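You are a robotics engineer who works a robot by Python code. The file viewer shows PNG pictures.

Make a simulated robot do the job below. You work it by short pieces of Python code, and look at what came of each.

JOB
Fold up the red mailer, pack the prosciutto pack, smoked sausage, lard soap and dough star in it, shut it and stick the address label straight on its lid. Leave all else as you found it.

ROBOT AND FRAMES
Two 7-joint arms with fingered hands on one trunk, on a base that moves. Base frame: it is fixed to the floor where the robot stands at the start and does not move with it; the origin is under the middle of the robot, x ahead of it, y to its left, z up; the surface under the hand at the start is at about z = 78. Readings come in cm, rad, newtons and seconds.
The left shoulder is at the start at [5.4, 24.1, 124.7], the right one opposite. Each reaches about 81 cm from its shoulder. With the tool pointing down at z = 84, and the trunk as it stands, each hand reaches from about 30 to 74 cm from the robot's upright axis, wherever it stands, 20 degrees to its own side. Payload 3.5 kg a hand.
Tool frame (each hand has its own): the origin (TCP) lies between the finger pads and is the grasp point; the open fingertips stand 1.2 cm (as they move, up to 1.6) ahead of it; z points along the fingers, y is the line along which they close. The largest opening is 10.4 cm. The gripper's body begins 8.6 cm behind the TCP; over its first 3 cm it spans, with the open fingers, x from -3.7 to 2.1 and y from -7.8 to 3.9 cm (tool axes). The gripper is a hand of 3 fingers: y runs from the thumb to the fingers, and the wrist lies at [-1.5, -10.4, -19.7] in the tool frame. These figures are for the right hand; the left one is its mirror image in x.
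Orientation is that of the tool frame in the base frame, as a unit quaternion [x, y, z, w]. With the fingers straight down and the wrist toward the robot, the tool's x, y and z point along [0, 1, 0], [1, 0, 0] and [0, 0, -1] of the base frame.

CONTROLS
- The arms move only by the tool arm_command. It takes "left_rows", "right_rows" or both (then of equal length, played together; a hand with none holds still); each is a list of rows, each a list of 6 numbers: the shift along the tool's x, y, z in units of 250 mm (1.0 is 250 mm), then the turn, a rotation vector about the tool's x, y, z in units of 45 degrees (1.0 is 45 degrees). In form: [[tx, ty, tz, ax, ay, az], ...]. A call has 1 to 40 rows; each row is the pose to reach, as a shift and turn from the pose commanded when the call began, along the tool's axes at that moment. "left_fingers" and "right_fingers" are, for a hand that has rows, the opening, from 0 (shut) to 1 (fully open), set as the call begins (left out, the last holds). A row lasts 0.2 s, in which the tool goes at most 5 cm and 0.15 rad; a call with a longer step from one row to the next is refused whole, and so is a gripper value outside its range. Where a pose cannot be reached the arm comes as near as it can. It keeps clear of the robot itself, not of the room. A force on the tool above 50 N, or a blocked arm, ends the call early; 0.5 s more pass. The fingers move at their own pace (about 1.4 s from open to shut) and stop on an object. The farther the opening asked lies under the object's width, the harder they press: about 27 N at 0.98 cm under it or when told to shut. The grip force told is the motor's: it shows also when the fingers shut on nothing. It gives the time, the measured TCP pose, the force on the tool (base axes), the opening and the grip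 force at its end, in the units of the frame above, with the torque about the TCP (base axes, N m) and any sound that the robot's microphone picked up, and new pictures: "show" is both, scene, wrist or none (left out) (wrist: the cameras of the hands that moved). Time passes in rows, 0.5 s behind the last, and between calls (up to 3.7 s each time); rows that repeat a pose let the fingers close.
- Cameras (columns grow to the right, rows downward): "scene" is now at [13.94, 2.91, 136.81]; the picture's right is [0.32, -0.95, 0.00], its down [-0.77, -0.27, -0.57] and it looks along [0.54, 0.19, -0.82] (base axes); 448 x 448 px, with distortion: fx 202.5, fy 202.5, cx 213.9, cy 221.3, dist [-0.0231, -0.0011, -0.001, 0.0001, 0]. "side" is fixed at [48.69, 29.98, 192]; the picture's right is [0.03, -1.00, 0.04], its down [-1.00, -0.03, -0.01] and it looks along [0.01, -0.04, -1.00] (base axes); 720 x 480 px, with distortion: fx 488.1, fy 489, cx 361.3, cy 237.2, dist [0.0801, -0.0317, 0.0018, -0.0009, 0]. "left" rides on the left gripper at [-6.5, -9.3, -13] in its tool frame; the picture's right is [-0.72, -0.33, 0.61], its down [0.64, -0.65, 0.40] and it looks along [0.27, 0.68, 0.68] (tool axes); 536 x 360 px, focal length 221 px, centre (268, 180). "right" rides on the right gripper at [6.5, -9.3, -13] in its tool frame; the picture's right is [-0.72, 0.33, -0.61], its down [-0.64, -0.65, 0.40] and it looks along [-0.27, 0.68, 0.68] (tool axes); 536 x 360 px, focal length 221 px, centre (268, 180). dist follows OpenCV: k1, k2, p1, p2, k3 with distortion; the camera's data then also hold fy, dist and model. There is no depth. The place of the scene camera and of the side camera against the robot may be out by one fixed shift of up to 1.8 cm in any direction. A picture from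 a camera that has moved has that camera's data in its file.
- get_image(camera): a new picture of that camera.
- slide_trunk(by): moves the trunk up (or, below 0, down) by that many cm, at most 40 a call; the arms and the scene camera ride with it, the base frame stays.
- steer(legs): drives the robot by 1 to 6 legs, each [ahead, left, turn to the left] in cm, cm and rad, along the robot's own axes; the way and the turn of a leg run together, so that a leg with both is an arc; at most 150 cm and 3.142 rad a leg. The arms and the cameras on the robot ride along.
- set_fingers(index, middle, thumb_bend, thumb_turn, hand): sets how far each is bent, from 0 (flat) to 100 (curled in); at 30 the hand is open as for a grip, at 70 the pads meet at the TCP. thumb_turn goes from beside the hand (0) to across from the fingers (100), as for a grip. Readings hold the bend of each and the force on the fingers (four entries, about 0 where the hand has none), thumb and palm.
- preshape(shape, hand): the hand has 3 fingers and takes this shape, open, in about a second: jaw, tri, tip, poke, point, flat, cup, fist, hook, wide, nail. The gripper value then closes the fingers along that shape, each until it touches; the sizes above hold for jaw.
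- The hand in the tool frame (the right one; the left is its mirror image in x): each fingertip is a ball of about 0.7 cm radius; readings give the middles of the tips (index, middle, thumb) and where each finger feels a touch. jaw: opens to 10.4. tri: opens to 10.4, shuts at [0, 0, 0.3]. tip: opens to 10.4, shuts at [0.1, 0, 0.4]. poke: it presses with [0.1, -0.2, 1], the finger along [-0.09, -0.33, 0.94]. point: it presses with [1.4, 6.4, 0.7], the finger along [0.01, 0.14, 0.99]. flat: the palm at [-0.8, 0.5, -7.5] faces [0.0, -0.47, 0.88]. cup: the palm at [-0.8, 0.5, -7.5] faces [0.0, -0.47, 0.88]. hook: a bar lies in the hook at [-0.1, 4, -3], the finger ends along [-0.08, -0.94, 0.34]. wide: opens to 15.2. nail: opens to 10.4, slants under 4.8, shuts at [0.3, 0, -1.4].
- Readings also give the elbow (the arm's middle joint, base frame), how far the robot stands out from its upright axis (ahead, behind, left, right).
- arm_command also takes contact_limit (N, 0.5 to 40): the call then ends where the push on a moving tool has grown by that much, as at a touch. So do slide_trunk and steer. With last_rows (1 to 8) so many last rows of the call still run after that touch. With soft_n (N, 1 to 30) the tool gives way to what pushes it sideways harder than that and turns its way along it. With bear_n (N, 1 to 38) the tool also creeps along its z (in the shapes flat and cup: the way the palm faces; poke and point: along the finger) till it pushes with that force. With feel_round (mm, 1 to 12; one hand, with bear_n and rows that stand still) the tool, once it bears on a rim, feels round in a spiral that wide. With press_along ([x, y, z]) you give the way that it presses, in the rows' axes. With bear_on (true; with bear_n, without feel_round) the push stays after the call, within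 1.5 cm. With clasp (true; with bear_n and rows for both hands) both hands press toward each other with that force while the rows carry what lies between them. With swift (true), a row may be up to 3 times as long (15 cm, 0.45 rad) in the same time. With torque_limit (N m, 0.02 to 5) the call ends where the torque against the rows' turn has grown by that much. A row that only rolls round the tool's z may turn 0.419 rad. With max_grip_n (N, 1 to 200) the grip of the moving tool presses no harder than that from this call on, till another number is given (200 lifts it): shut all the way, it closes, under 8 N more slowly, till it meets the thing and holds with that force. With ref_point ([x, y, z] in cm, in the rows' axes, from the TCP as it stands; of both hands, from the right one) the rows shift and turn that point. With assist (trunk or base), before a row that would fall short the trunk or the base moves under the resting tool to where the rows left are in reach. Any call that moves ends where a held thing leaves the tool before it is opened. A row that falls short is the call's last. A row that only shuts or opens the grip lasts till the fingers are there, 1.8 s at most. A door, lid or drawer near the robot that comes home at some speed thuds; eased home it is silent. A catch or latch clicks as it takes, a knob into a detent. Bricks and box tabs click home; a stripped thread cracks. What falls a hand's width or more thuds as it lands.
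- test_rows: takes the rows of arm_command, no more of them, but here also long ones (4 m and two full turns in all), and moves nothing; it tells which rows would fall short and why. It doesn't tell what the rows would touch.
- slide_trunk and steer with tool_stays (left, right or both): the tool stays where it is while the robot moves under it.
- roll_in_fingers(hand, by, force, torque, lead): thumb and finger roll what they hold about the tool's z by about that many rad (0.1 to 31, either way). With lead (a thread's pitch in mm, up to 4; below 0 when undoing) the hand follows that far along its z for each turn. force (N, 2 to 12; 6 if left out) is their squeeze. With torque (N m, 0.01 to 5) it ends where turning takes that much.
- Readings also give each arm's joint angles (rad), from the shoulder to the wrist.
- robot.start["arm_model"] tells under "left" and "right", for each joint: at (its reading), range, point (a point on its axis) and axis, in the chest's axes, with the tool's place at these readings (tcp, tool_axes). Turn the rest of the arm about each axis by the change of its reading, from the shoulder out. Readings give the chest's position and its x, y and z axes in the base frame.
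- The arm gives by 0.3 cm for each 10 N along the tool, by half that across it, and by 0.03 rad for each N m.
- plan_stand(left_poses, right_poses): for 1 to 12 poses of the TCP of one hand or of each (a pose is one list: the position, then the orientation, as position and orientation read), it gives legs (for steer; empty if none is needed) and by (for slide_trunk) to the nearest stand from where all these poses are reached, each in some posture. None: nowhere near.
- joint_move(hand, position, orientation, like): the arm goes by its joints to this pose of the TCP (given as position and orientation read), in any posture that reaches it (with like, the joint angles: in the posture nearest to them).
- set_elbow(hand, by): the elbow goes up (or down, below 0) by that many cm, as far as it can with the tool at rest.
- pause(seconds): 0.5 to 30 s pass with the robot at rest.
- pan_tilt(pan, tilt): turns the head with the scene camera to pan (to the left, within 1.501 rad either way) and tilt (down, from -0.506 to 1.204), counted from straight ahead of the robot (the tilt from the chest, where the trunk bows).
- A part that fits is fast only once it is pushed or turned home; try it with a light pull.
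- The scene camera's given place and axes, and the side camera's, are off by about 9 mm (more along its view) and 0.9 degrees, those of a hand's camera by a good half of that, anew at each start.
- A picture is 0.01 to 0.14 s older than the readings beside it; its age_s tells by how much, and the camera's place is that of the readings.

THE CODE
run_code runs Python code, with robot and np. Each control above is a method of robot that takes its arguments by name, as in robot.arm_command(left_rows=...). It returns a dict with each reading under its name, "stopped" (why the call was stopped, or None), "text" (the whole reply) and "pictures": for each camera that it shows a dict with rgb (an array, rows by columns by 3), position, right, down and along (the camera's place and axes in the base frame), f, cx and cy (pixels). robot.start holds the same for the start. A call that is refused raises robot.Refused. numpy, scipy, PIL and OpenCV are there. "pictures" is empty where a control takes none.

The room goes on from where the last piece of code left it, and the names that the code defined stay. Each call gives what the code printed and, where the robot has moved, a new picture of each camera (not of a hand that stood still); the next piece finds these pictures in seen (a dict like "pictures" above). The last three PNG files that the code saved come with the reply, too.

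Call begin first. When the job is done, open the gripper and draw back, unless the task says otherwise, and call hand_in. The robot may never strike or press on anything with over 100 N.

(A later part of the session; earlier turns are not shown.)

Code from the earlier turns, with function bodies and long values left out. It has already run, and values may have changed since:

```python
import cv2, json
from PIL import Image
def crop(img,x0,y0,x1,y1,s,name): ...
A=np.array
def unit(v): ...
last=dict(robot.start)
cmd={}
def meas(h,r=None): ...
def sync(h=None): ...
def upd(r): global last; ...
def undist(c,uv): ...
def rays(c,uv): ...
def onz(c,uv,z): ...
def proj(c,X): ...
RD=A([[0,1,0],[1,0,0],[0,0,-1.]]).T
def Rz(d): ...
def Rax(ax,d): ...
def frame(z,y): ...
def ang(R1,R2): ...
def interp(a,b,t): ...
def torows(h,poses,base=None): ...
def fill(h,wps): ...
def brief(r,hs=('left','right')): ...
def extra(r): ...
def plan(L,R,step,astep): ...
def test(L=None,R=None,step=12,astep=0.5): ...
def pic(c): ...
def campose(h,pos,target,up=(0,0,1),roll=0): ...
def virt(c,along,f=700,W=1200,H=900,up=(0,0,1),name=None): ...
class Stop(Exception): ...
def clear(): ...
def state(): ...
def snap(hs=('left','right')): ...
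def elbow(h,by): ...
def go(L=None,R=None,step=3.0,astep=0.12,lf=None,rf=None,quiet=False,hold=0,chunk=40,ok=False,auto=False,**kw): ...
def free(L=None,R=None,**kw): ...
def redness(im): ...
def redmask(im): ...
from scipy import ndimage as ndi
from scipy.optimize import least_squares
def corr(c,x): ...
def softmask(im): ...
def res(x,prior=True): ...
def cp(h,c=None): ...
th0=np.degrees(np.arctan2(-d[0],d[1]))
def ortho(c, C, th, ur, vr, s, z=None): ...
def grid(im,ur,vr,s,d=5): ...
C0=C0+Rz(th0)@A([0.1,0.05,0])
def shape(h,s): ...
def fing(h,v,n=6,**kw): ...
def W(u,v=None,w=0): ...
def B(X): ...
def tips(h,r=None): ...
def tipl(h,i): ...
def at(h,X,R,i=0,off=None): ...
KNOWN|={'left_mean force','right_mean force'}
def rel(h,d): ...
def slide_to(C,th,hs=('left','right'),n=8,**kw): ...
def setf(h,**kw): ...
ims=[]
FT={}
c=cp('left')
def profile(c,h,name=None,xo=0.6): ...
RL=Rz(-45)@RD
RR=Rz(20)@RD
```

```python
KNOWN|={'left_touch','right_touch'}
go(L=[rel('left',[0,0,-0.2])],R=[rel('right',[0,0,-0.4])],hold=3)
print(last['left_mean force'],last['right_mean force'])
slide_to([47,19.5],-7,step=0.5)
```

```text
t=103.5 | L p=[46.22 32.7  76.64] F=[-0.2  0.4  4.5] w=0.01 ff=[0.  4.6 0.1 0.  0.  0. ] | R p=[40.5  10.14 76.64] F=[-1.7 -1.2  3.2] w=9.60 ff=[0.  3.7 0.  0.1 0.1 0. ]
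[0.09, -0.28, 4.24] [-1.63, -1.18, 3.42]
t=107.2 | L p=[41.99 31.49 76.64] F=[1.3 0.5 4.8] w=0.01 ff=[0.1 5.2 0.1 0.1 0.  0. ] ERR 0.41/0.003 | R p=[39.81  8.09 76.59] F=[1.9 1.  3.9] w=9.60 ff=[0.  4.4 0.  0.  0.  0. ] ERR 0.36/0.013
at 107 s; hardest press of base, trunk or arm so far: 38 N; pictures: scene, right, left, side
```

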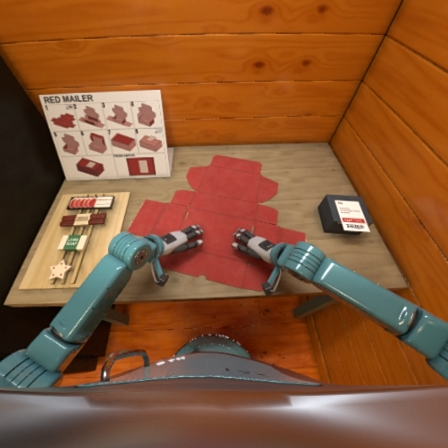

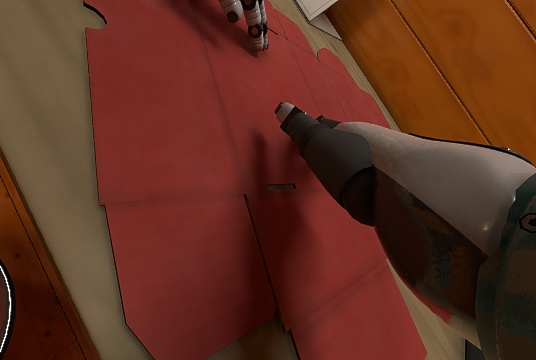

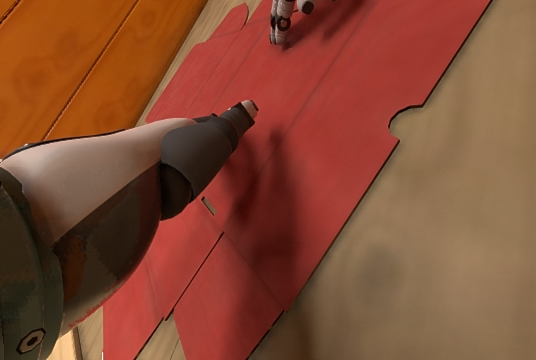

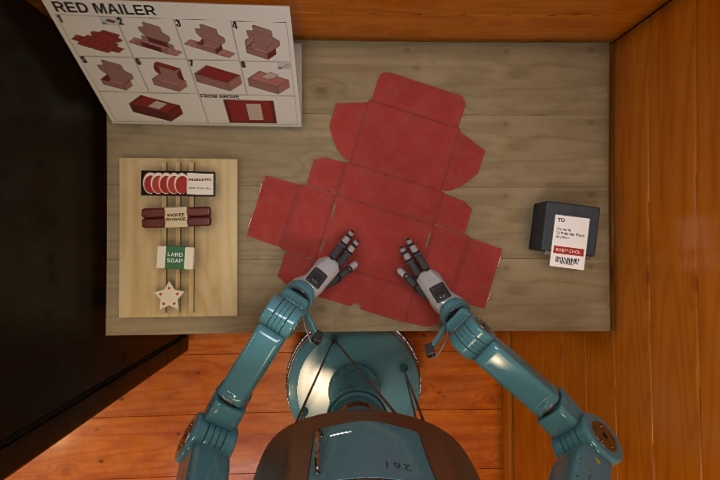

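```python
BX={'C':C0.copy(),'th':th0}
go(L=[rel('left',[0,0,7])],R=[rel('right',[0,0,7])],quiet=True)
# ---- hinge model of the blank (box frame: u back, v left, w up; w=0 is the top face of the base)
PAN={}
def addp(n,par,p,ax,poly): PAN[n]=dict(par=par,p=A(list(p)+[0.]),ax=A(list(ax)+[0.]),poly=np.c_[A(poly,float),np.zeros(len(poly))])
addp('base',None,(0,0),(1,0),[(-7.85,-12.3),(7.85,-12.3),(7.85,12.3),(-7.85,12.3)])
addp('F','base',(-7.85,0),(0,1),[(-7.85,-12.05),(-7.85,12.05),(-16.1,12.05),(-16.1,1.1),(-15.3,0.75),(-15.0,0),(-15.3,-.75),(-16.1,-1.1),(-16.1,-12.05)])
addp('K','base',(7.85,0),(0,-1),[(7.85,-12.05),(7.85,12.05),(16.1,12.05),(16.1,-12.05)])
addp('lid','K',(16.1,0),(0,-1),[(16.1,-11.25),(16.1,11.25),(31.5,11.25),(31.5,-11.25)])
addp('T','lid',(31.5,0),(0,-1),[(31.5,-10.8),(31.5,10.8),(37.3,10.8),(38.55,10.3),(39.05,9.1),(39.05,-9.1),(38.55,-10.3),(37.3,-10.8)])
for s,n in ((1,'L'),(-1,'R')):
    def m(pl): return [(u,s*v) for u,v in pl]
    addp('eF'+n,'F',(0,s*12.05),(s,0),m([(-8.3,12.05),(-8.3,19.2),(-8.6,19.55),(-14.3,19.55),(-15.45,17.1),(-15.8,12.05)]))
    addp('eK'+n,'K',(0,s*12.05),(s,0),m([(8.3,12.05),(8.3,19.2),(8.6,19.55),(14.3,19.55),(15.45,17.1),(15.8,12.05)]))
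    addp('D'+n,'lid',(0,s*11.25),(s,0),m([(16.3,11.25),(16.6,12.8),(17.9,14.8),(20.2,16.8),(22.9,18.5),(28.4,18.5),(30.8,11.25)]))
    addp('S'+n,'base',(0,s*12.3),(s,0),m([(-8,12.3),(8,12.3),(8,20.55),(-8,20.55)]))
    addp('P'+n,'S'+n,(0,s*20.55),(s,0),m([(-7.65,20.55),(7.65,20.55),(7.65,21.15),(-7.65,21.15)]))
    addp('I'+n,'P'+n,(0,s*21.15),(s,0),m([(-7.65,21.15),(7.65,21.15),(7.4,29.1),(-7.4,29.1)]))
ANG={k:0. for k in PAN}
def xf(n,ang_=None):
    a=ang_ or ANG; p=PAN[n]
    if p['par'] is None: return np.eye(3),np.zeros(3)
    R0,t0=xf(p['par'],a); R=Rax(p['ax'],a[n])
    return R0@R, R0@(p['p']-R@p['p'])+t0
def PB(n,pt,ang_=None):
    R,t=xf(n,ang_); return A(pt,float)@R.T+t
def PW(n,pt,ang_=None,bx=None):
    bx=bx or BX; return bx['C']+PB(n,pt,ang_)@Rz(bx['th']).T
def overlay(c,s=2,names=None,roi=None,name=None,ang_=None):
    im=cv2.resize(c['rgb'],None,fx=s,fy=s,interpolation=cv2.INTER_CUBIC)
    for n in (names or PAN):
        X=PW(n,PAN[n]['poly'],ang_)
        if np.any((X-c['position'])@c['along']<1): continue
        uv=(proj(c,X)+.5)*s-.5
        cv2.polylines(im,[np.round(uv*16).astype(np.int32)],True,(0,255,255),1,cv2.LINE_AA,4)
    if roi: im=im[roi[1]*s:roi[3]*s,roi[0]*s:roi[2]*s]
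    if name: Image.fromarray(im).save(name)
    return im
def edgepts(n,d=0.5):
    pl=PAN[n]['poly']; out=[];tg=[]
    for a,b in zip(pl,np.roll(pl,-1,0)):
        L=np.linalg.norm(b-a)
        if L<1.5: continue
        for t in np.arange(0.5,L-0.3,d): out.append(a+(b-a)*t/L); tg.append((b-a)/L)
    return A(out),A(tg)
def fit(cams,keys,names=None,rng=(8,4,2.5,2.5),verbose=True):
    names=names or [n for n in PAN if n[0]!='P']
    E={n:edgepts(n) for n in names}; E={n:e for n,e in E.items() if len(e[0])}
    def unpack(x):
        a=dict(ANG); bx={'C':BX['C'].copy(),'th':BX['th']}
        for k,v in zip(keys,x):
            if k=='x': bx['C'][0]=v
            elif k=='y': bx['C'][1]=v
            elif k=='th': bx['th']=v
            else: a[k]=v
        return a,bx
    x=A([BX['C'][0] if k=='x' else BX['C'][1] if k=='y' else BX['th'] if k=='th' else ANG[k] for k in keys],float)
    RM=[]
    for c in cams:
        a,b=redness(c['rgb']); RM.append(cv2.GaussianBlur(np.clip((a-0.15)/0.28,0,1)*np.clip((0.16-b)/0.08,0,1)*np.clip((c['rgb'][...,0]-20)/20.,0,1),(0,0),0.6))
    for rg in rng:
        a,bx=unpack(x); obs=[]
        for c,rm in zip(cams,RM):
            for n,(p,tg) in E.items():
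                X=PW(n,p,a,bx); uv=proj(c,X); t=proj(c,PW(n,p+tg*.1,a,bx))-uv; t/=np.linalg.norm(t,axis=1)[:,None]; nr=t[:,::-1]*[1,-1]
                cen=proj(c,PW(n,PAN[n]['poly'].mean(0)[None],a,bx))[0]; nr*=np.sign(((uv-cen)*nr).sum(1))[:,None]
                ss=np.arange(-rg,rg+.01,.25); Q=uv[:,None]+ss[None,:,None]*nr[:,None]
                val=ndi.map_coordinates(rm,[Q[...,1],Q[...,0]],order=1,cval=np.nan)
                g=val[:,:-8]-val[:,8:]; g=np.nan_to_num(g,nan=-1); j=g.argmax(1); ok=(g.max(1)>0.5)&((X-c['position'])@c['along']>2)&(j>0)&(j<g.shape[1]-1)
                if ok.any(): obs.append((c,n,p[ok],(uv+ss[j+4][:,None]*nr)[ok],nr[ok]))
        x0=x.copy()
        def f(x):
            a,bx=unpack(x)
            return np.concatenate([((proj(c,PW(n,p,a,bx))-q)*nr).sum(1) for c,n,p,q,nr in obs]+[(x-x0)*0.05])
        s=least_squares(f,x,loss='cauchy',f_scale=max(0.5,rg/5)); x=s.x
    a,bx=unpack(x); ANG.update(a); BX.update(bx)
    if verbose: print('fit',dict(zip(keys,np.round(x,2).tolist())),'n',len(s.fun),'med',round(float(np.median(np.abs(s.fun))),2))
sc=cp('side'); fit([sc],['x','y','th']); overlay(sc,4,roi=(230,50,530,340),name='a.png');
```

```text
fit {'x': 49.06, 'y': 20.1, 'th': -15.45} n 386 med 0.25
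at 108 s; hardest press of base, trunk or arm so far: 38 N; pictures: scene, right, left, side, a.png
```

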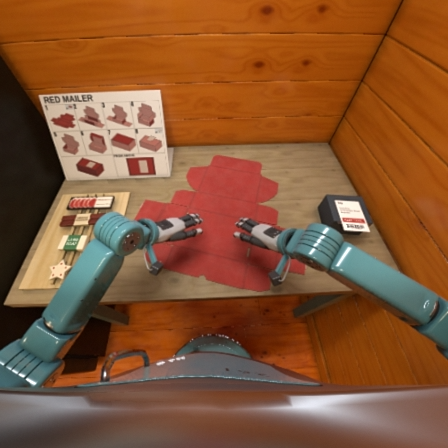

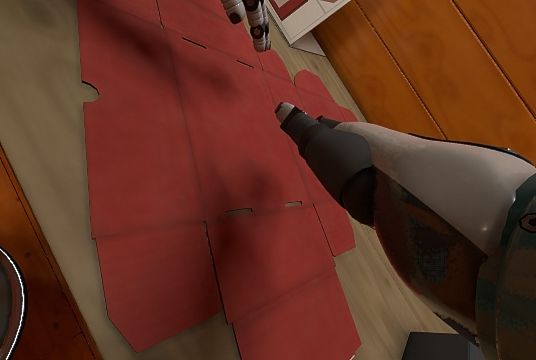

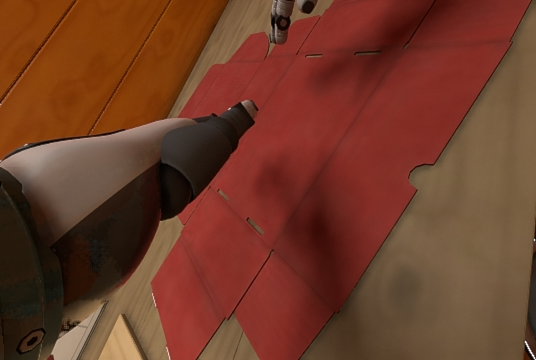

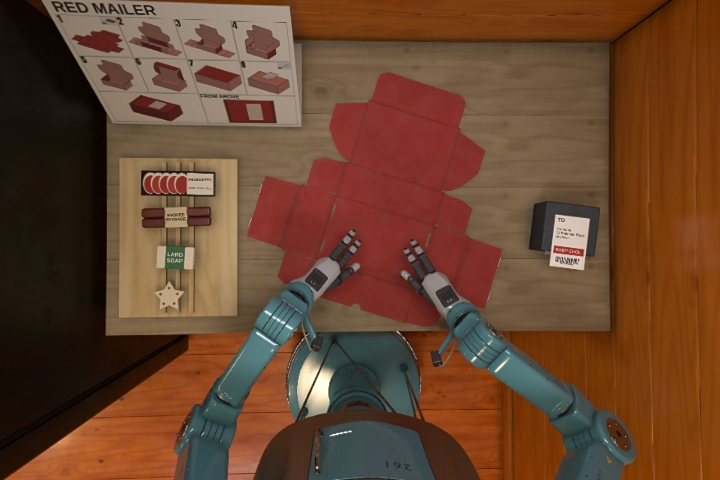

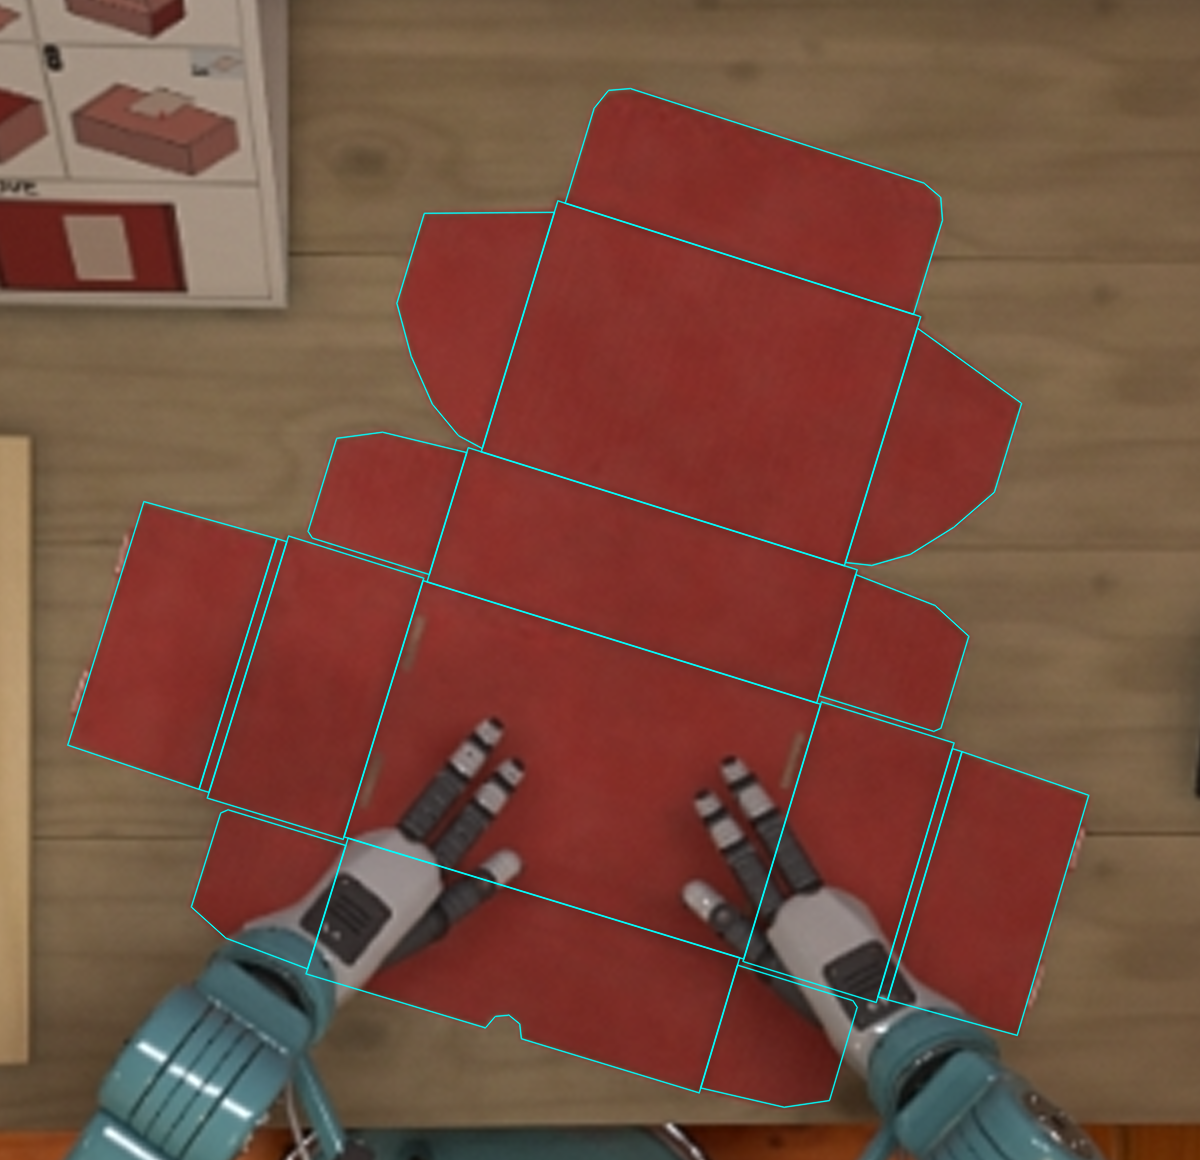

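```python
def RB(yaw,pitch=0,roll=0): return Rz(BX['th']+yaw)@Rax([0,1,0],-pitch)@Rax([1,0,0],roll)@RD
go(L=[rel('left',[0,0,4])],R=[rel('right',[0,0,4])],quiet=True)
shape('right','jaw'); shape('left','nail'); fing('left',0.4,n=8)
setf('left',index=100); upd(robot.pause(seconds=1)); print(last['left_fingertips'],last['left_bend'])
free(L=[at('left',W(-17.8,5,5),RB(0),2)],R=[(W(3.5,-5,5),RB(80))]); state()
go(R=[(W(3.5,-5,1.6),RB(80))])
r=go(R=[(W(3.5,-5,0.2),RB(80))],step=0.15,contact_limit=6)
go(R=[rel('right',[0,0,-0.3])],hold=3); print(last['right_mean force'])
go(L=[at('left',W(-17.8,5,1.5),RB(0),2)])
r=go(L=[at('left',W(-17.8,5,0),RB(0),2)],step=0.1,contact_limit=3); print(B(tips('left')),r.get('left_touch'))
```

```text
right jaw bend [31.0, 28.0, 32.0, 85.0] tips [[0.55, 5.75, 0.35], [-1.03, 6.33, 0.39], [1.03, -5.05, 0.38]] w 9.91
left nail bend [29.0, 91.0, 32.0, 88.0] tips [[-0.13, 5.92, 0.18], [0.99, -0.28, -4.48], [-1.06, -5.13, 0.41]] w 9.99
left 0.4 bend [64.0, 93.0, 41.0, 100.0] tips [[-0.12, 2.92, -1.39], [0.95, -0.44, -4.7], [-0.14, -2.88, -1.5]] w 4.18 g 0.1 F [-1.2, -1.1, -0.6] ff [0.0, 0.0, 0.0, 0.0, 0.1, 0.1]
[[-0.52, -0.74, -5.6], [0.95, -0.44, -4.7], [-0.14, -2.88, -1.5]] [99.0, 93.0, 41.0, 100.0]
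t=119.3 | L p=[36.07 29.19 81.91] F=[-0.5 -0.3 -0.5] w=3.40 ff=[0.1 0.  0.1 0.  0.  0. ] | R p=[51.14 14.41 83.16] F=[ 0.2 -0.1 -0.6] w=10.29 ff=[0.  0.  0.  0.  0.1 0.1]
left [36.07 29.19 81.91] z [-0.01  0.01 -1.  ] y [ 0.96 -0.27 -0.01] elb [5.81, 50.59, 94.77] q [0.03, 0.209, -0.646, 2.105, -0.129, -1.346, 0.421] fingers 3.4
right [51.14 14.41 83.16] z [-0.  0. -1.] y [ 0.43  0.9  -0.  ] elb [26.2, -12.22, 105.07] q [0.845, 0.438, -0.983, 1.388, 1.122, -0.983, -0.489] jaw 10.29
clear [23.79 15.91] chest [3.43, 22.03, 124.8]
t=120.0 | R p=[51.03 14.42 79.86] F=[ 0.5 -1.   0. ] w=10.29 ff=[0.  0.  0.1 0.1 0.1 0. ]
t=122.0 STOP:stopped in row 8 (right hand): the force on the tool changed by as much as was asked; the commanded pose now lies on the row's line, as far along as the tool got | R p=[51.15 14.51 79.29] F=[-0.5 -0.1  2.6] w=10.29 ff=[0.  2.6 0.  0.1 0.  0.1] ERR 0.78/0.007
   > stopped in row 8 (right hand): the force on the tool changed by as much as was asked; the commanded pose now lies on the row's line, as far along as the tool got
t=123.1 | R p=[51.21 14.52 79.32] F=[-1.4 -0.1  5.8] w=10.29 ff=[0.  6.5 0.  0.  0.  0. ] ERR 0.34/0.006
[-0.82, -0.48, 6.09]
t=124.0 | L p=[35.75 29.29 78.36] F=[-0.1 -0.4  0.1] w=3.40 ff=[0.  0.  0.  0.1 0.1 0. ] ERR 0.40/0.017
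t=127.4 STOP:stopped in row 14 (left hand): the force on the tool changed by as much as was asked; the commanded pose now lies on the row's line, as far along as the tool got | L p=[35.98 29.23 77.3 ] F=[-0.5 -0.7  1.1] w=3.42 ff=[0.  0.  0.1 0.1 0.5 0.1] ERR 0.52/0.017
   > stopped in row 14 (left hand): the force on the tool changed by as much as was asked; the commanded pose now lies on the row's line, as far along as the tool got
[[-15.55   4.67   4.66]
 [-15.41   6.23   3.69]
 [-17.9    5.17   0.52]] [None, None, [0.07, -2.51, -0.59]]
at 127 s; hardest press of base, trunk or arm so far: 38 N; pictures: scene, right, left, side
```

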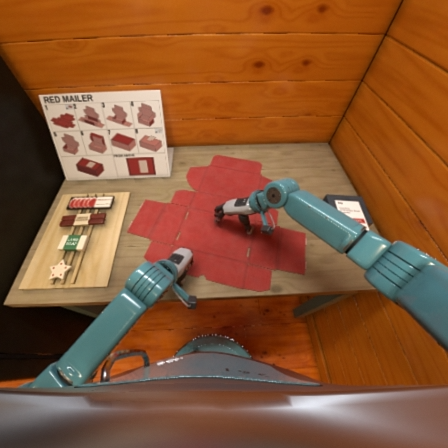

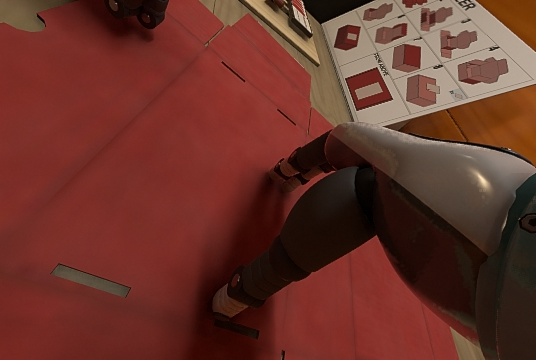

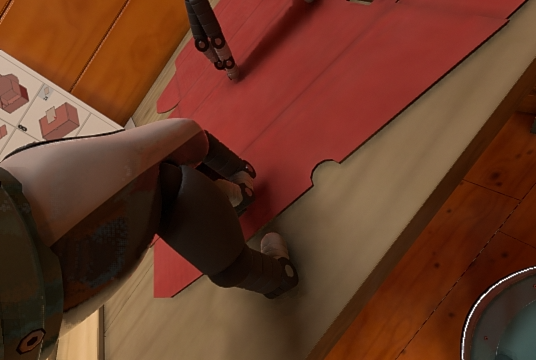

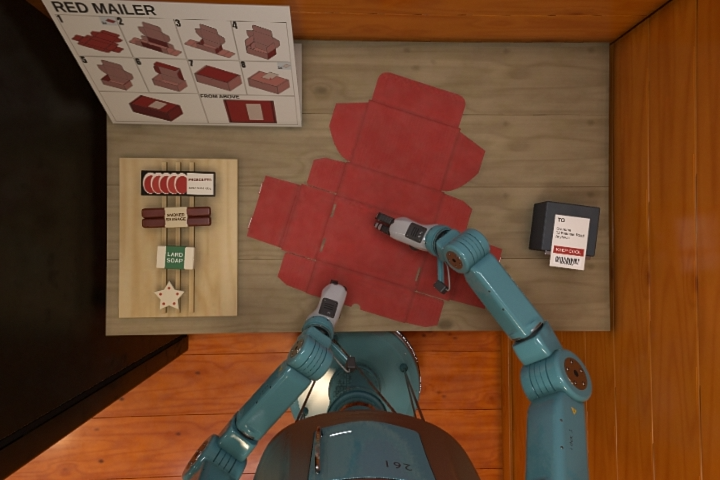

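```python
def brel(h,d): return (cmd[h][0]+Rz(BX['th'])@A(d,float),cmd[h][1])
def FB(h): return A(last.get(h+'_mean force',last[h+'_force']))@Rz(BX['th'])
go(R=[rel('right',[0,0,-0.3])],L=[rel('left',[0,0,-0.15])],hold=3); print(FB('left'),FB('right'))
for i in range(7):
    r=go(L=[brel('left',[0.3,0,0])],step=0.15,hold=2,quiet=True)
    print(i,B(tips('left')[2]),FB('left'),FB('right'),r.get('left_touch'),r['left_finger forces'])
    if FB('left')[0]<-4: break
c=cp('left'); crop(c['rgb'],200,150,380,310,6,'a.png')
```

```text
t=128.5 | L p=[35.96 29.22 77.27] F=[-0.4  1.2  3.2] w=3.39 ff=[0.  0.1 0.  0.1 4.  0.1] | R p=[51.3  14.47 79.4 ] F=[-1.1 -1.2  4. ] w=10.29 ff=[0.  3.7 0.1 0.  0.2 0. ] ERR 0.73/0.016
[-0.77  0.1   4.31] [-0.68 -1.37  4.22]
0 [-17.76   5.15   0.42] [-1.82 -0.28  5.05] [-0.28 -0.66  3.62] [None, None, [0.18, -2.5, -0.64]] [0.1, 0.1, 0.0, 0.0, 5.0, 0.1]
1 [-17.42   5.15   0.39] [-1.79  0.36  5.04] [0.85 0.18 3.32] [None, None, [0.19, -2.46, -0.72]] [0.0, 0.1, 0.1, 0.0, 5.3, 0.1]
2 [-17.06   5.15   0.4 ] [-1.9  0.4  5.3] [1.07 0.36 3.21] [None, None, [0.31, -2.43, -0.67]] [0.1, 0.1, 0.0, 0.1, 4.9, 0.1]
3 [-16.86   5.27   0.57] [-2.26  0.17  5.65] [0.76 0.27 2.82] [None, None, [0.14, -2.54, -0.77]] [0.1, 0.0, 0.1, 0.0, 5.5, 0.1]
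4 [-16.49   5.31   0.45] [-2.94  0.19  5.92] [0.78 0.84 3.28] [None, None, [0.2, -2.44, -0.63]] [0.0, 0.0, 0.1, 0.1, 6.4, 0.0]
5 [-16.45   5.2    0.46] [-4.82  0.22  6.28] [0.69 0.85 2.7 ] [None, None, [0.27, -2.39, -0.76]] [0.1, 0.0, 0.0, 0.0, 8.1, 0.1]
at 135 s; hardest press of base, trunk or arm so far: 38 N; pictures: scene, right, left, side, a.png
```

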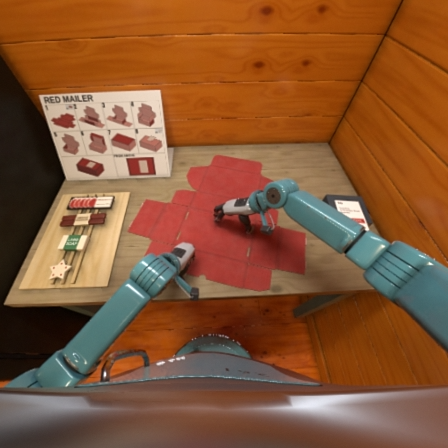

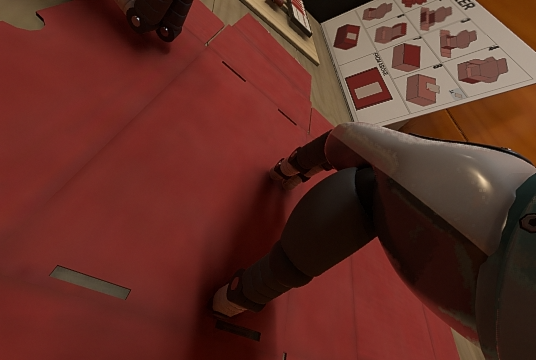

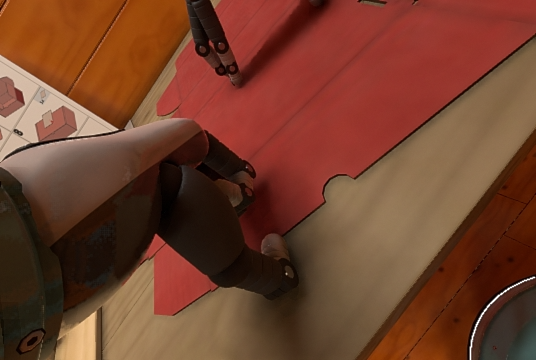

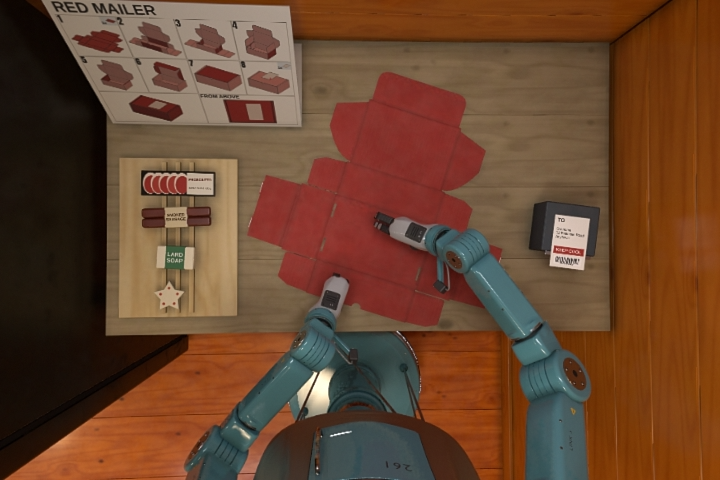

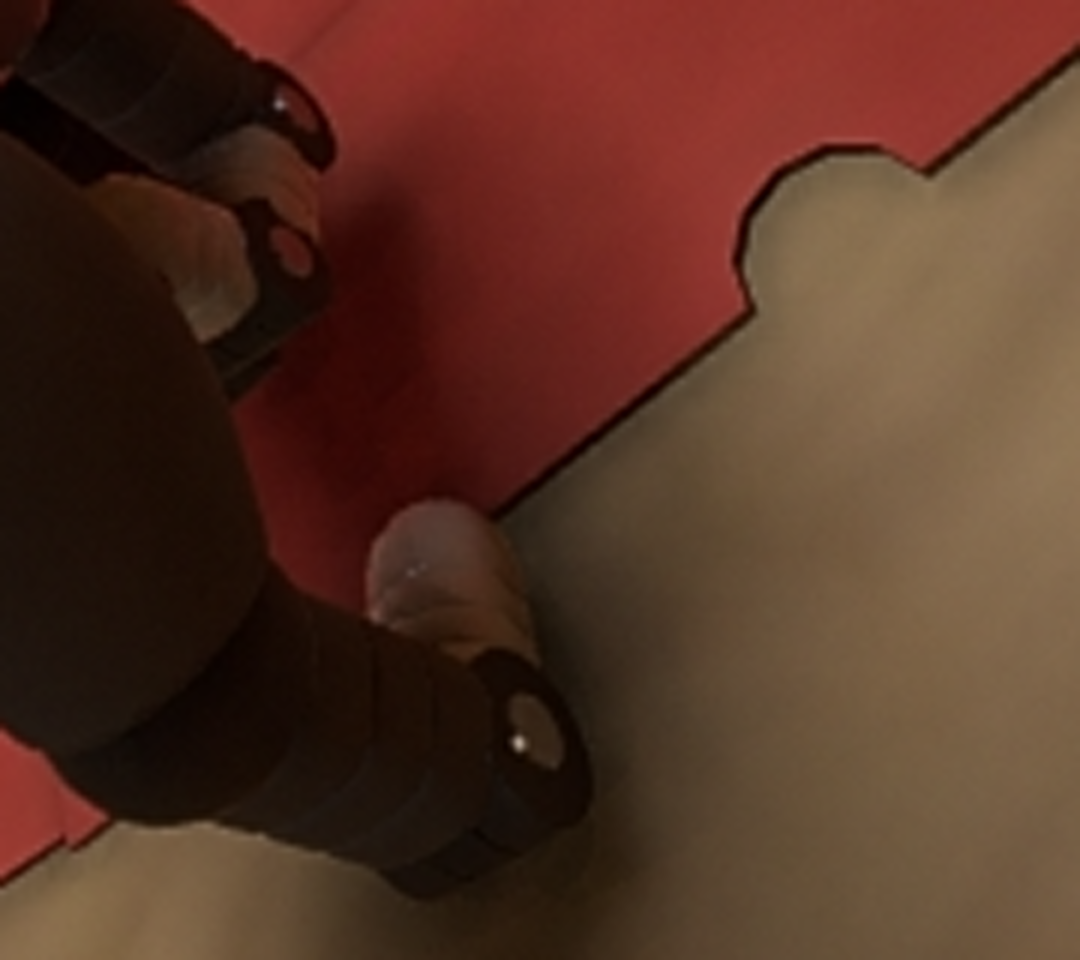

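```python
go(R=[rel('right',[0,0,-0.3])],hold=2); print(FB('right'),last['right_fingertips'])
p0=cmd['left'][0].copy(); Rl=cmd['left'][1]
def arcF(a,rad=8.25): return Rz(BX['th'])@A([rad*(1-np.cos(np.radians(a))),0,rad*np.sin(np.radians(a))])
r=go(L=[(p0+arcF(a)+A([0,0,0.1]),Rl) for a in (2,4,6,9,12,15)],step=0.15,hold=2)
print(B(tips('left')[2]),FB('left'),FB('right'),r.get('left_touch'),r['left_finger forces'])
c=cp('left'); crop(c['rgb'],200,150,380,310,6,'a.png')
```

```text
t=137.6 | R p=[51.3  14.54 79.24] F=[-1.1 -2.2  7.1] w=9.60 ff=[0.  6.1 0.  0.  1.2 0. ] ERR 0.86/0.021
[-0.46 -1.69  7.59] [[0.66, 5.67, 0.34], [-1.13, 5.78, 0.4], [0.01, -6.01, 0.12]]
t=141.6 | L p=[37.96 28.79 79.45] F=[ 0.6 -0.1  0. ] w=3.44 ff=[0.  0.  0.1 0.  0.  0. ]
[-15.85   5.37   2.62] [ 0.33 -0.16 -0.07] [-0.41 -0.54  8.03] None [0.0, 0.0, 0.1, 0.0, 0.0, 0.0]
at 142 s; hardest press of base, trunk or arm so far: 38 N; pictures: scene, right, left, side, a.png
```

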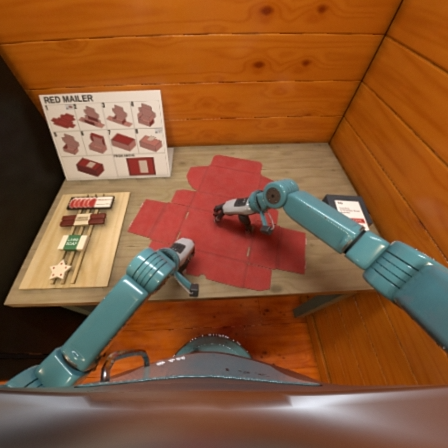

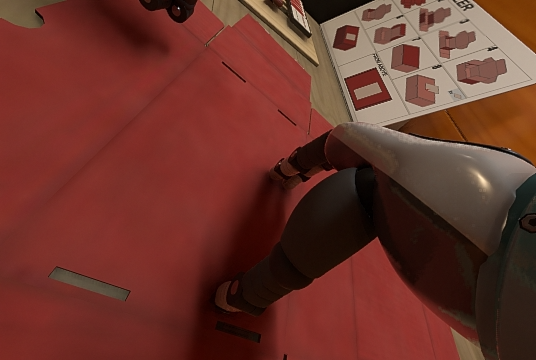

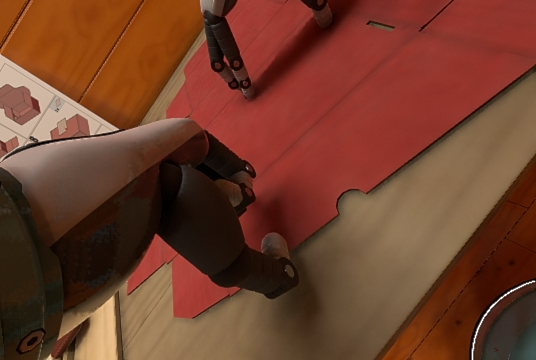

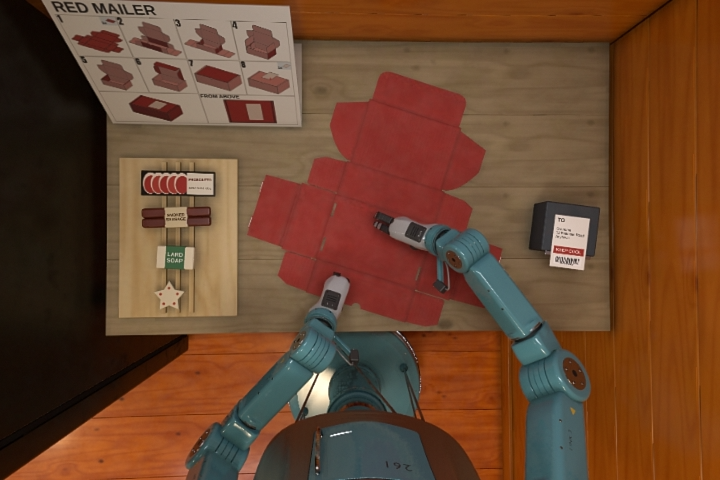

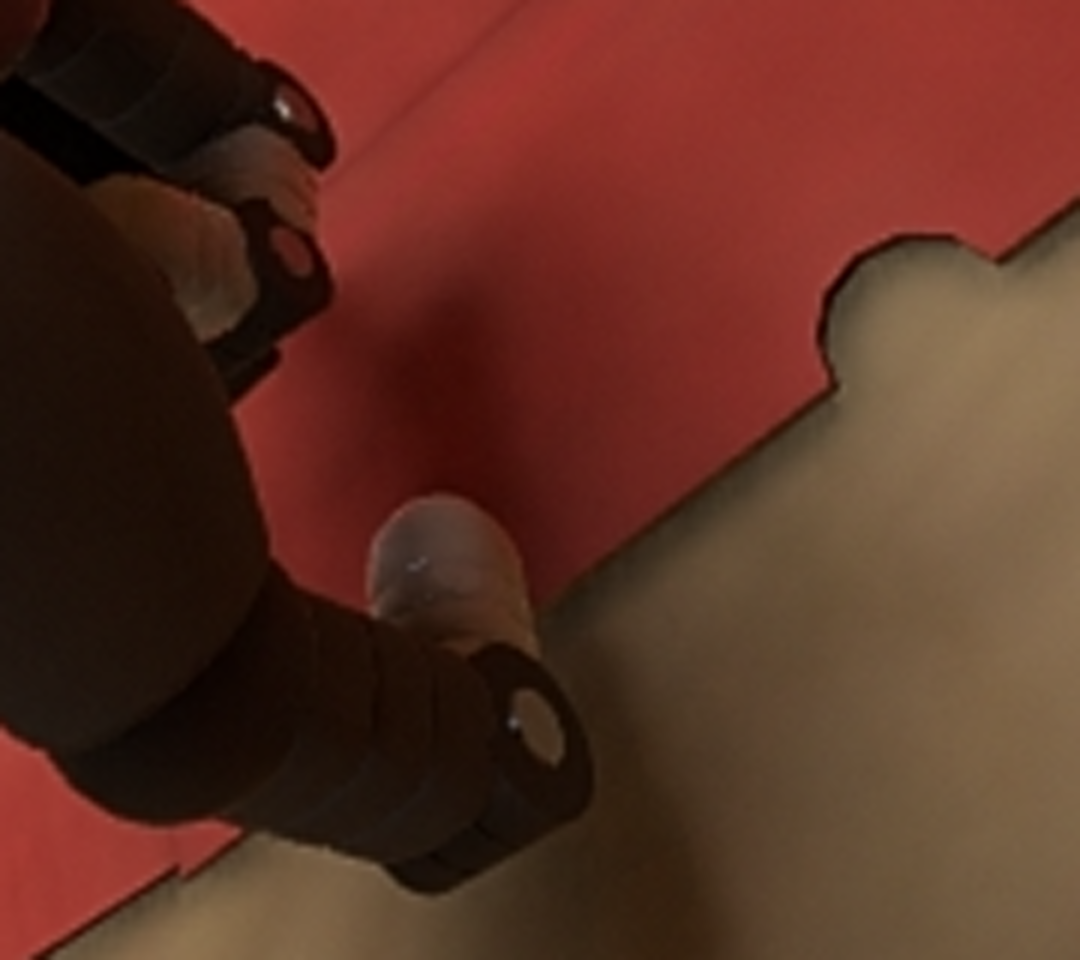

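```python
cl=cp('left'); cr=cp('right'); sc=cp('side')
fit([sc],['x','y','th'],names=['SL','SR','IL','IR','T','DL','DR','eKL','eKR'])
for a in (0,4,8):
    ANG['F']=a; fit([cl],['F'],names=['F','eFL','eFR'])
fit([cr],['F'],names=['F','eFL','eFR'])
overlay(cl,2,name='a.png'); overlay(cr,2,name='b.png');
```

```text
fit {'x': 49.25, 'y': 20.05, 'th': -15.57} n 293 med 0.24
fit {'F': 2.44} n 53 med 0.27
fit {'F': 2.44} n 53 med 0.26
fit {'F': 2.44} n 53 med 0.26
fit {'F': 0.96} n 21 med 0.49
at 144 s; hardest press of base, trunk or arm so far: 38 N; pictures: a.png, b.png
```

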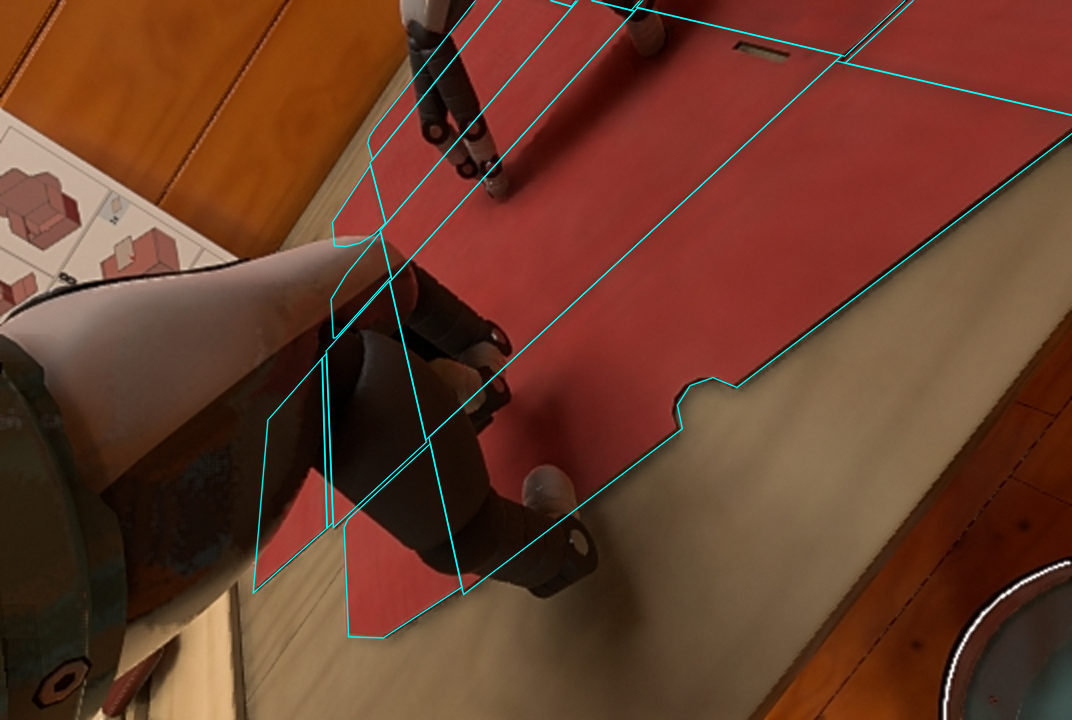

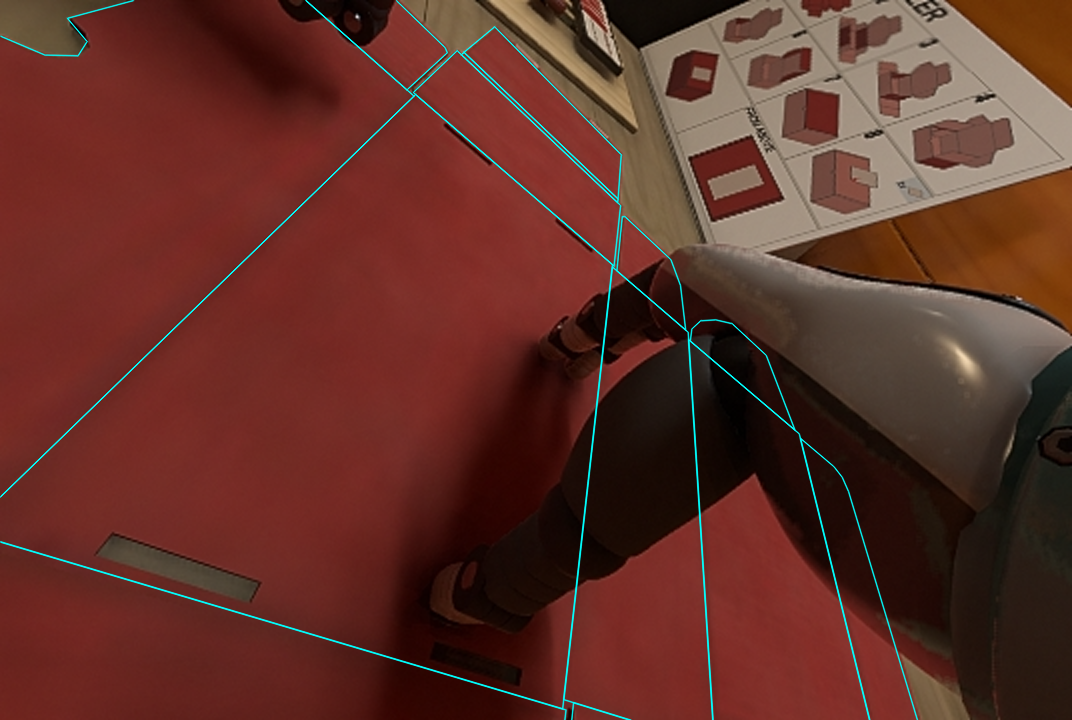

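```python
ANG['F']=2.4
R_=RB(0,7)
go(L=[at('left',W(-18,5,2.6),RB(0),2),at('left',W(-17.6,5,1.2),R_,2)],step=0.5,quiet=True)
r=go(L=[at('left',W(-17.6,5,0),R_,2)],step=0.1,contact_limit=2); print(B(tips('left')[2]),r.get('left_touch'),r['left_finger forces'])
go(L=[rel('left',[0,0,-0.05])],hold=2,quiet=True)
def rep(h,i=2,tag=''):
    o='right' if h=='left' else 'left'
    print(tag,B(tips(h)[i]),'F',FB(h),'other',FB(o),last.get(h+'_touch') if max(last[h+'_finger forces'])>0.25 else None,last[h+'_finger forces'])
for i in range(9):
    r=go(L=[brel('left',[0.25,0,0])],step=0.125,hold=2,quiet=True); rep('left',2,i)
    if FB('left')[0]<-3: break
c=cp('left'); crop(c['rgb'],200,150,380,310,6,'a.png')
```

```text
t=150.6 STOP:stopped in row 9 (left hand): the force on the tool changed by as much as was asked; the commanded pose now lies on the row's line, as far along as the tool got | L p=[36.5  28.73 77.69] F=[-0.1 -0.5 -0.9] w=3.42 ff=[0. 0. 0. 0. 0. 0.] ERR 0.48/0.003
   > stopped in row 9 (left hand): the force on the tool changed by as much as was asked; the commanded pose now lies on the row's line, as far along as the tool got
[-17.62   4.9    0.46] None [0.0, 0.0, 0.0, 0.0, 0.0, 0.0]
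0 [-17.38   5.06   0.39] F [-0.01 -0.44  2.22] other [0.55 0.44 0.64] [None, None, [0.18, -3.13, -0.66]] [0.1, 0.0, 0.1, 0.1, 2.5, 0.1]
1 [-17.11   5.07   0.46] F [-1.16  0.59  3.01] other [-0.4   0.2   0.48] [None, None, [0.21, -3.08, -0.63]] [0.0, 0.0, 0.1, 0.1, 2.9, 0.0]
2 [-16.81   4.99   0.38] F [-1.24 -0.35  3.26] other [ 0.14 -0.26  0.15] [None, None, [0.23, -3.14, -0.67]] [0.1, 0.0, 0.0, 0.1, 3.0, 0.1]
3 [-16.65   4.99   0.36] F [-1.06  0.23  3.21] other [0.25 0.13 0.56] [None, None, [0.18, -3.11, -0.73]] [0.0, 0.0, 0.1, 0.0, 2.8, 0.0]
4 [-16.36   5.11   0.56] F [-1.35  0.31  0.64] other [ 0.21 -0.37  0.83] [None, None, [0.15, -2.71, -0.75]] [0.0, 0.0, 0.1, 0.1, 1.4, 0.0]
5 [-16.23   4.98   0.49] F [-1.83 -0.    3.22] other [0.17 0.05 0.58] [None, None, [0.23, -2.94, -0.78]] [0.0, 0.1, 0.0, 0.0, 4.0, 0.0]
6 [-15.93   5.1    0.51] F [-2.22  0.73  3.55] other [ 0.54 -0.    1.42] [None, None, [0.24, -2.89, -0.78]] [0.0, 0.1, 0.1, 0.0, 5.1, 0.0]
7 [-15.76   5.15   0.43] F [-2.26  0.68  3.13] other [ 0.15 -0.06  1.02] [None, None, [0.19, -2.92, -0.82]] [0.1, 0.0, 0.0, 0.0, 5.1, 0.0]
8 [-15.46   5.01   0.47] F [-1.74 -0.54  2.5 ] other [0.44 0.27 0.88] [None, None, [0.08, -2.91, -0.82]] [0.0, 0.1, 0.0, 0.1, 5.1, 0.0]
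at 162 s; hardest press of base, trunk or arm so far: 38 N; pictures: scene, right, left, side, a.png
```

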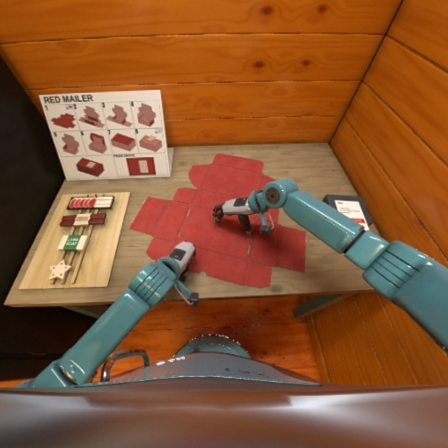

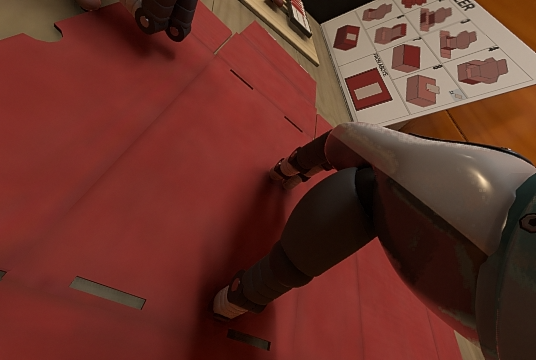

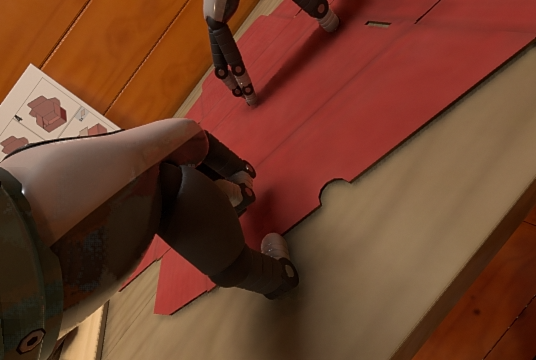

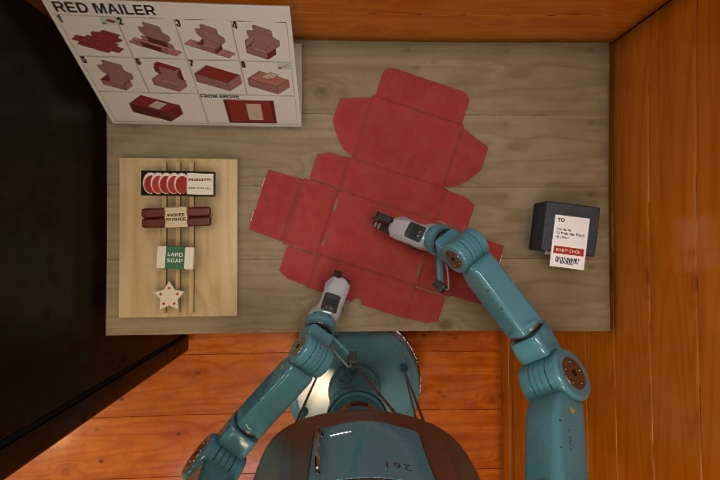

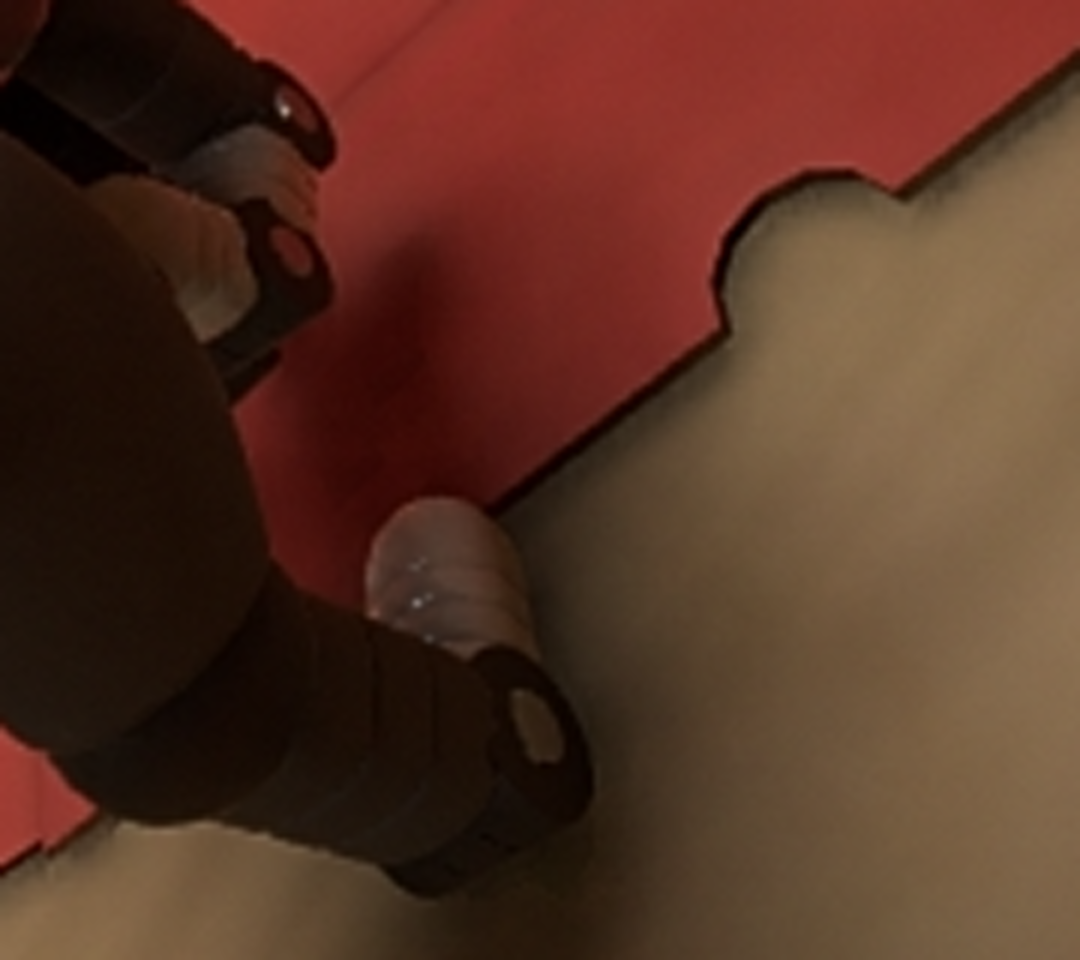

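```python
sync('right')
def hold(h,n=12,rows=6):
    r=go(**{('L' if h=='left' else 'R'):[(None,None)]},hold=rows,bear_n=n,bear_on=True); return r
hold('right',12)
sc=cp('side'); fit([sc],['x','y','th'],names=['SL','SR','IL','IR','T','DL','DR','eKL','eKR'])
for i in range(3):
    r=go(L=[brel('left',[0.12,0,0])],hold=2,quiet=True); rep('left',2,i)
    if FB('left')[0]<-4: break
p0=cmd['left'][0].copy(); Rl=cmd['left'][1]
for a in (1,2,3,4.5,6,8,10):
    r=go(L=[(p0+arcF(a),Rl)],step=0.15,hold=2,quiet=True); rep('left',2,a)
c=cp('left'); crop(c['rgb'],200,150,380,310,6,'a.png'); fit([c],['F'],names=['F','eFL','eFR'])
```

```text
t=166.3 | R p=[51.41 14.69 79.18] F=[-4.4 -3.  14.1] w=9.45 ff=[0.1 8.9 0.  0.  4.9 0. ]
   > right_still pressing with: 12
fit {'x': 50.21, 'y': 19.71, 'th': -16.25} n 289 med 0.25
   > right_still pressing with: 12
0 [-16.5    4.88   0.47] F [-2.35 -0.19  2.58] other [-2.5  -3.11 12.03] [None, None, [0.23, -2.8, -0.79]] [0.0, 0.0, 0.0, 0.0, 4.4, 0.0]
   > right_still pressing with: 12
1 [-16.53   4.82   0.46] F [-4.08 -0.09  3.11] other [-0.68 -2.23 10.81] [None, None, [0.23, -2.77, -0.72]] [0.0, 0.0, 0.0, 0.1, 5.9, 0.1]
   > right_still pressing with: 12
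1 [-16.5    4.78   0.48] F [-4.23  1.21  0.97] other [-0.3  -1.68 10.81] [None, None, [0.21, -2.66, -0.66]] [0.1, 0.0, 0.0, 0.0, 4.7, 0.0]
   > right_still pressing with: 12
2 [-16.58   4.86   0.44] F [-3.54  1.29 -0.12] other [-0.47 -1.92 11.25] [None, None, [0.31, -2.43, -0.67]] [0.1, 0.0, 0.0, 0.0, 3.5, 0.0]
   > right_still pressing with: 12
3 [-16.54   4.84   0.66] F [-3.48  0.81 -0.83] other [-0.08 -1.11 10.99] [None, None, [0.34, -2.52, -0.61]] [0.1, 0.0, 0.0, 0.1, 3.5, 0.0]
   > right_still pressing with: 12
4.5 [-16.47   4.85   0.89] F [-2.82  0.13 -0.83] other [-0.79 -0.53 10.95] [None, None, [0.24, -2.53, -0.63]] [0.0, 0.1, 0.0, 0.0, 2.6, 0.1]
   > right_still pressing with: 12
6 [-16.51   4.88   1.08] F [-3.58  0.77 -0.97] other [-0.37 -0.02 12.45] [None, None, [0.27, -2.48, -0.57]] [0.1, 0.0, 0.0, 0.0, 3.3, 0.0]
   > right_still pressing with: 12
8 [-16.29   4.79   1.68] F [ 0.11 -0.19 -0.26] other [-1.06 -1.12 12.92] None [0.0, 0.0, 0.0, 0.0, 0.0, 0.0]
   > right_still pressing with: 12
10 [-16.23   4.95   1.77] F [-0.34  0.14  0.32] other [-1.08 -0.32 12.34] None [0.0, 0.0, 0.1, 0.0, 0.1, 0.0]
fit {'F': 1.9} n 50 med 0.27
at 176 s; hardest press of base, trunk or arm so far: 38 N; pictures: scene, right, left, side, a.png
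```

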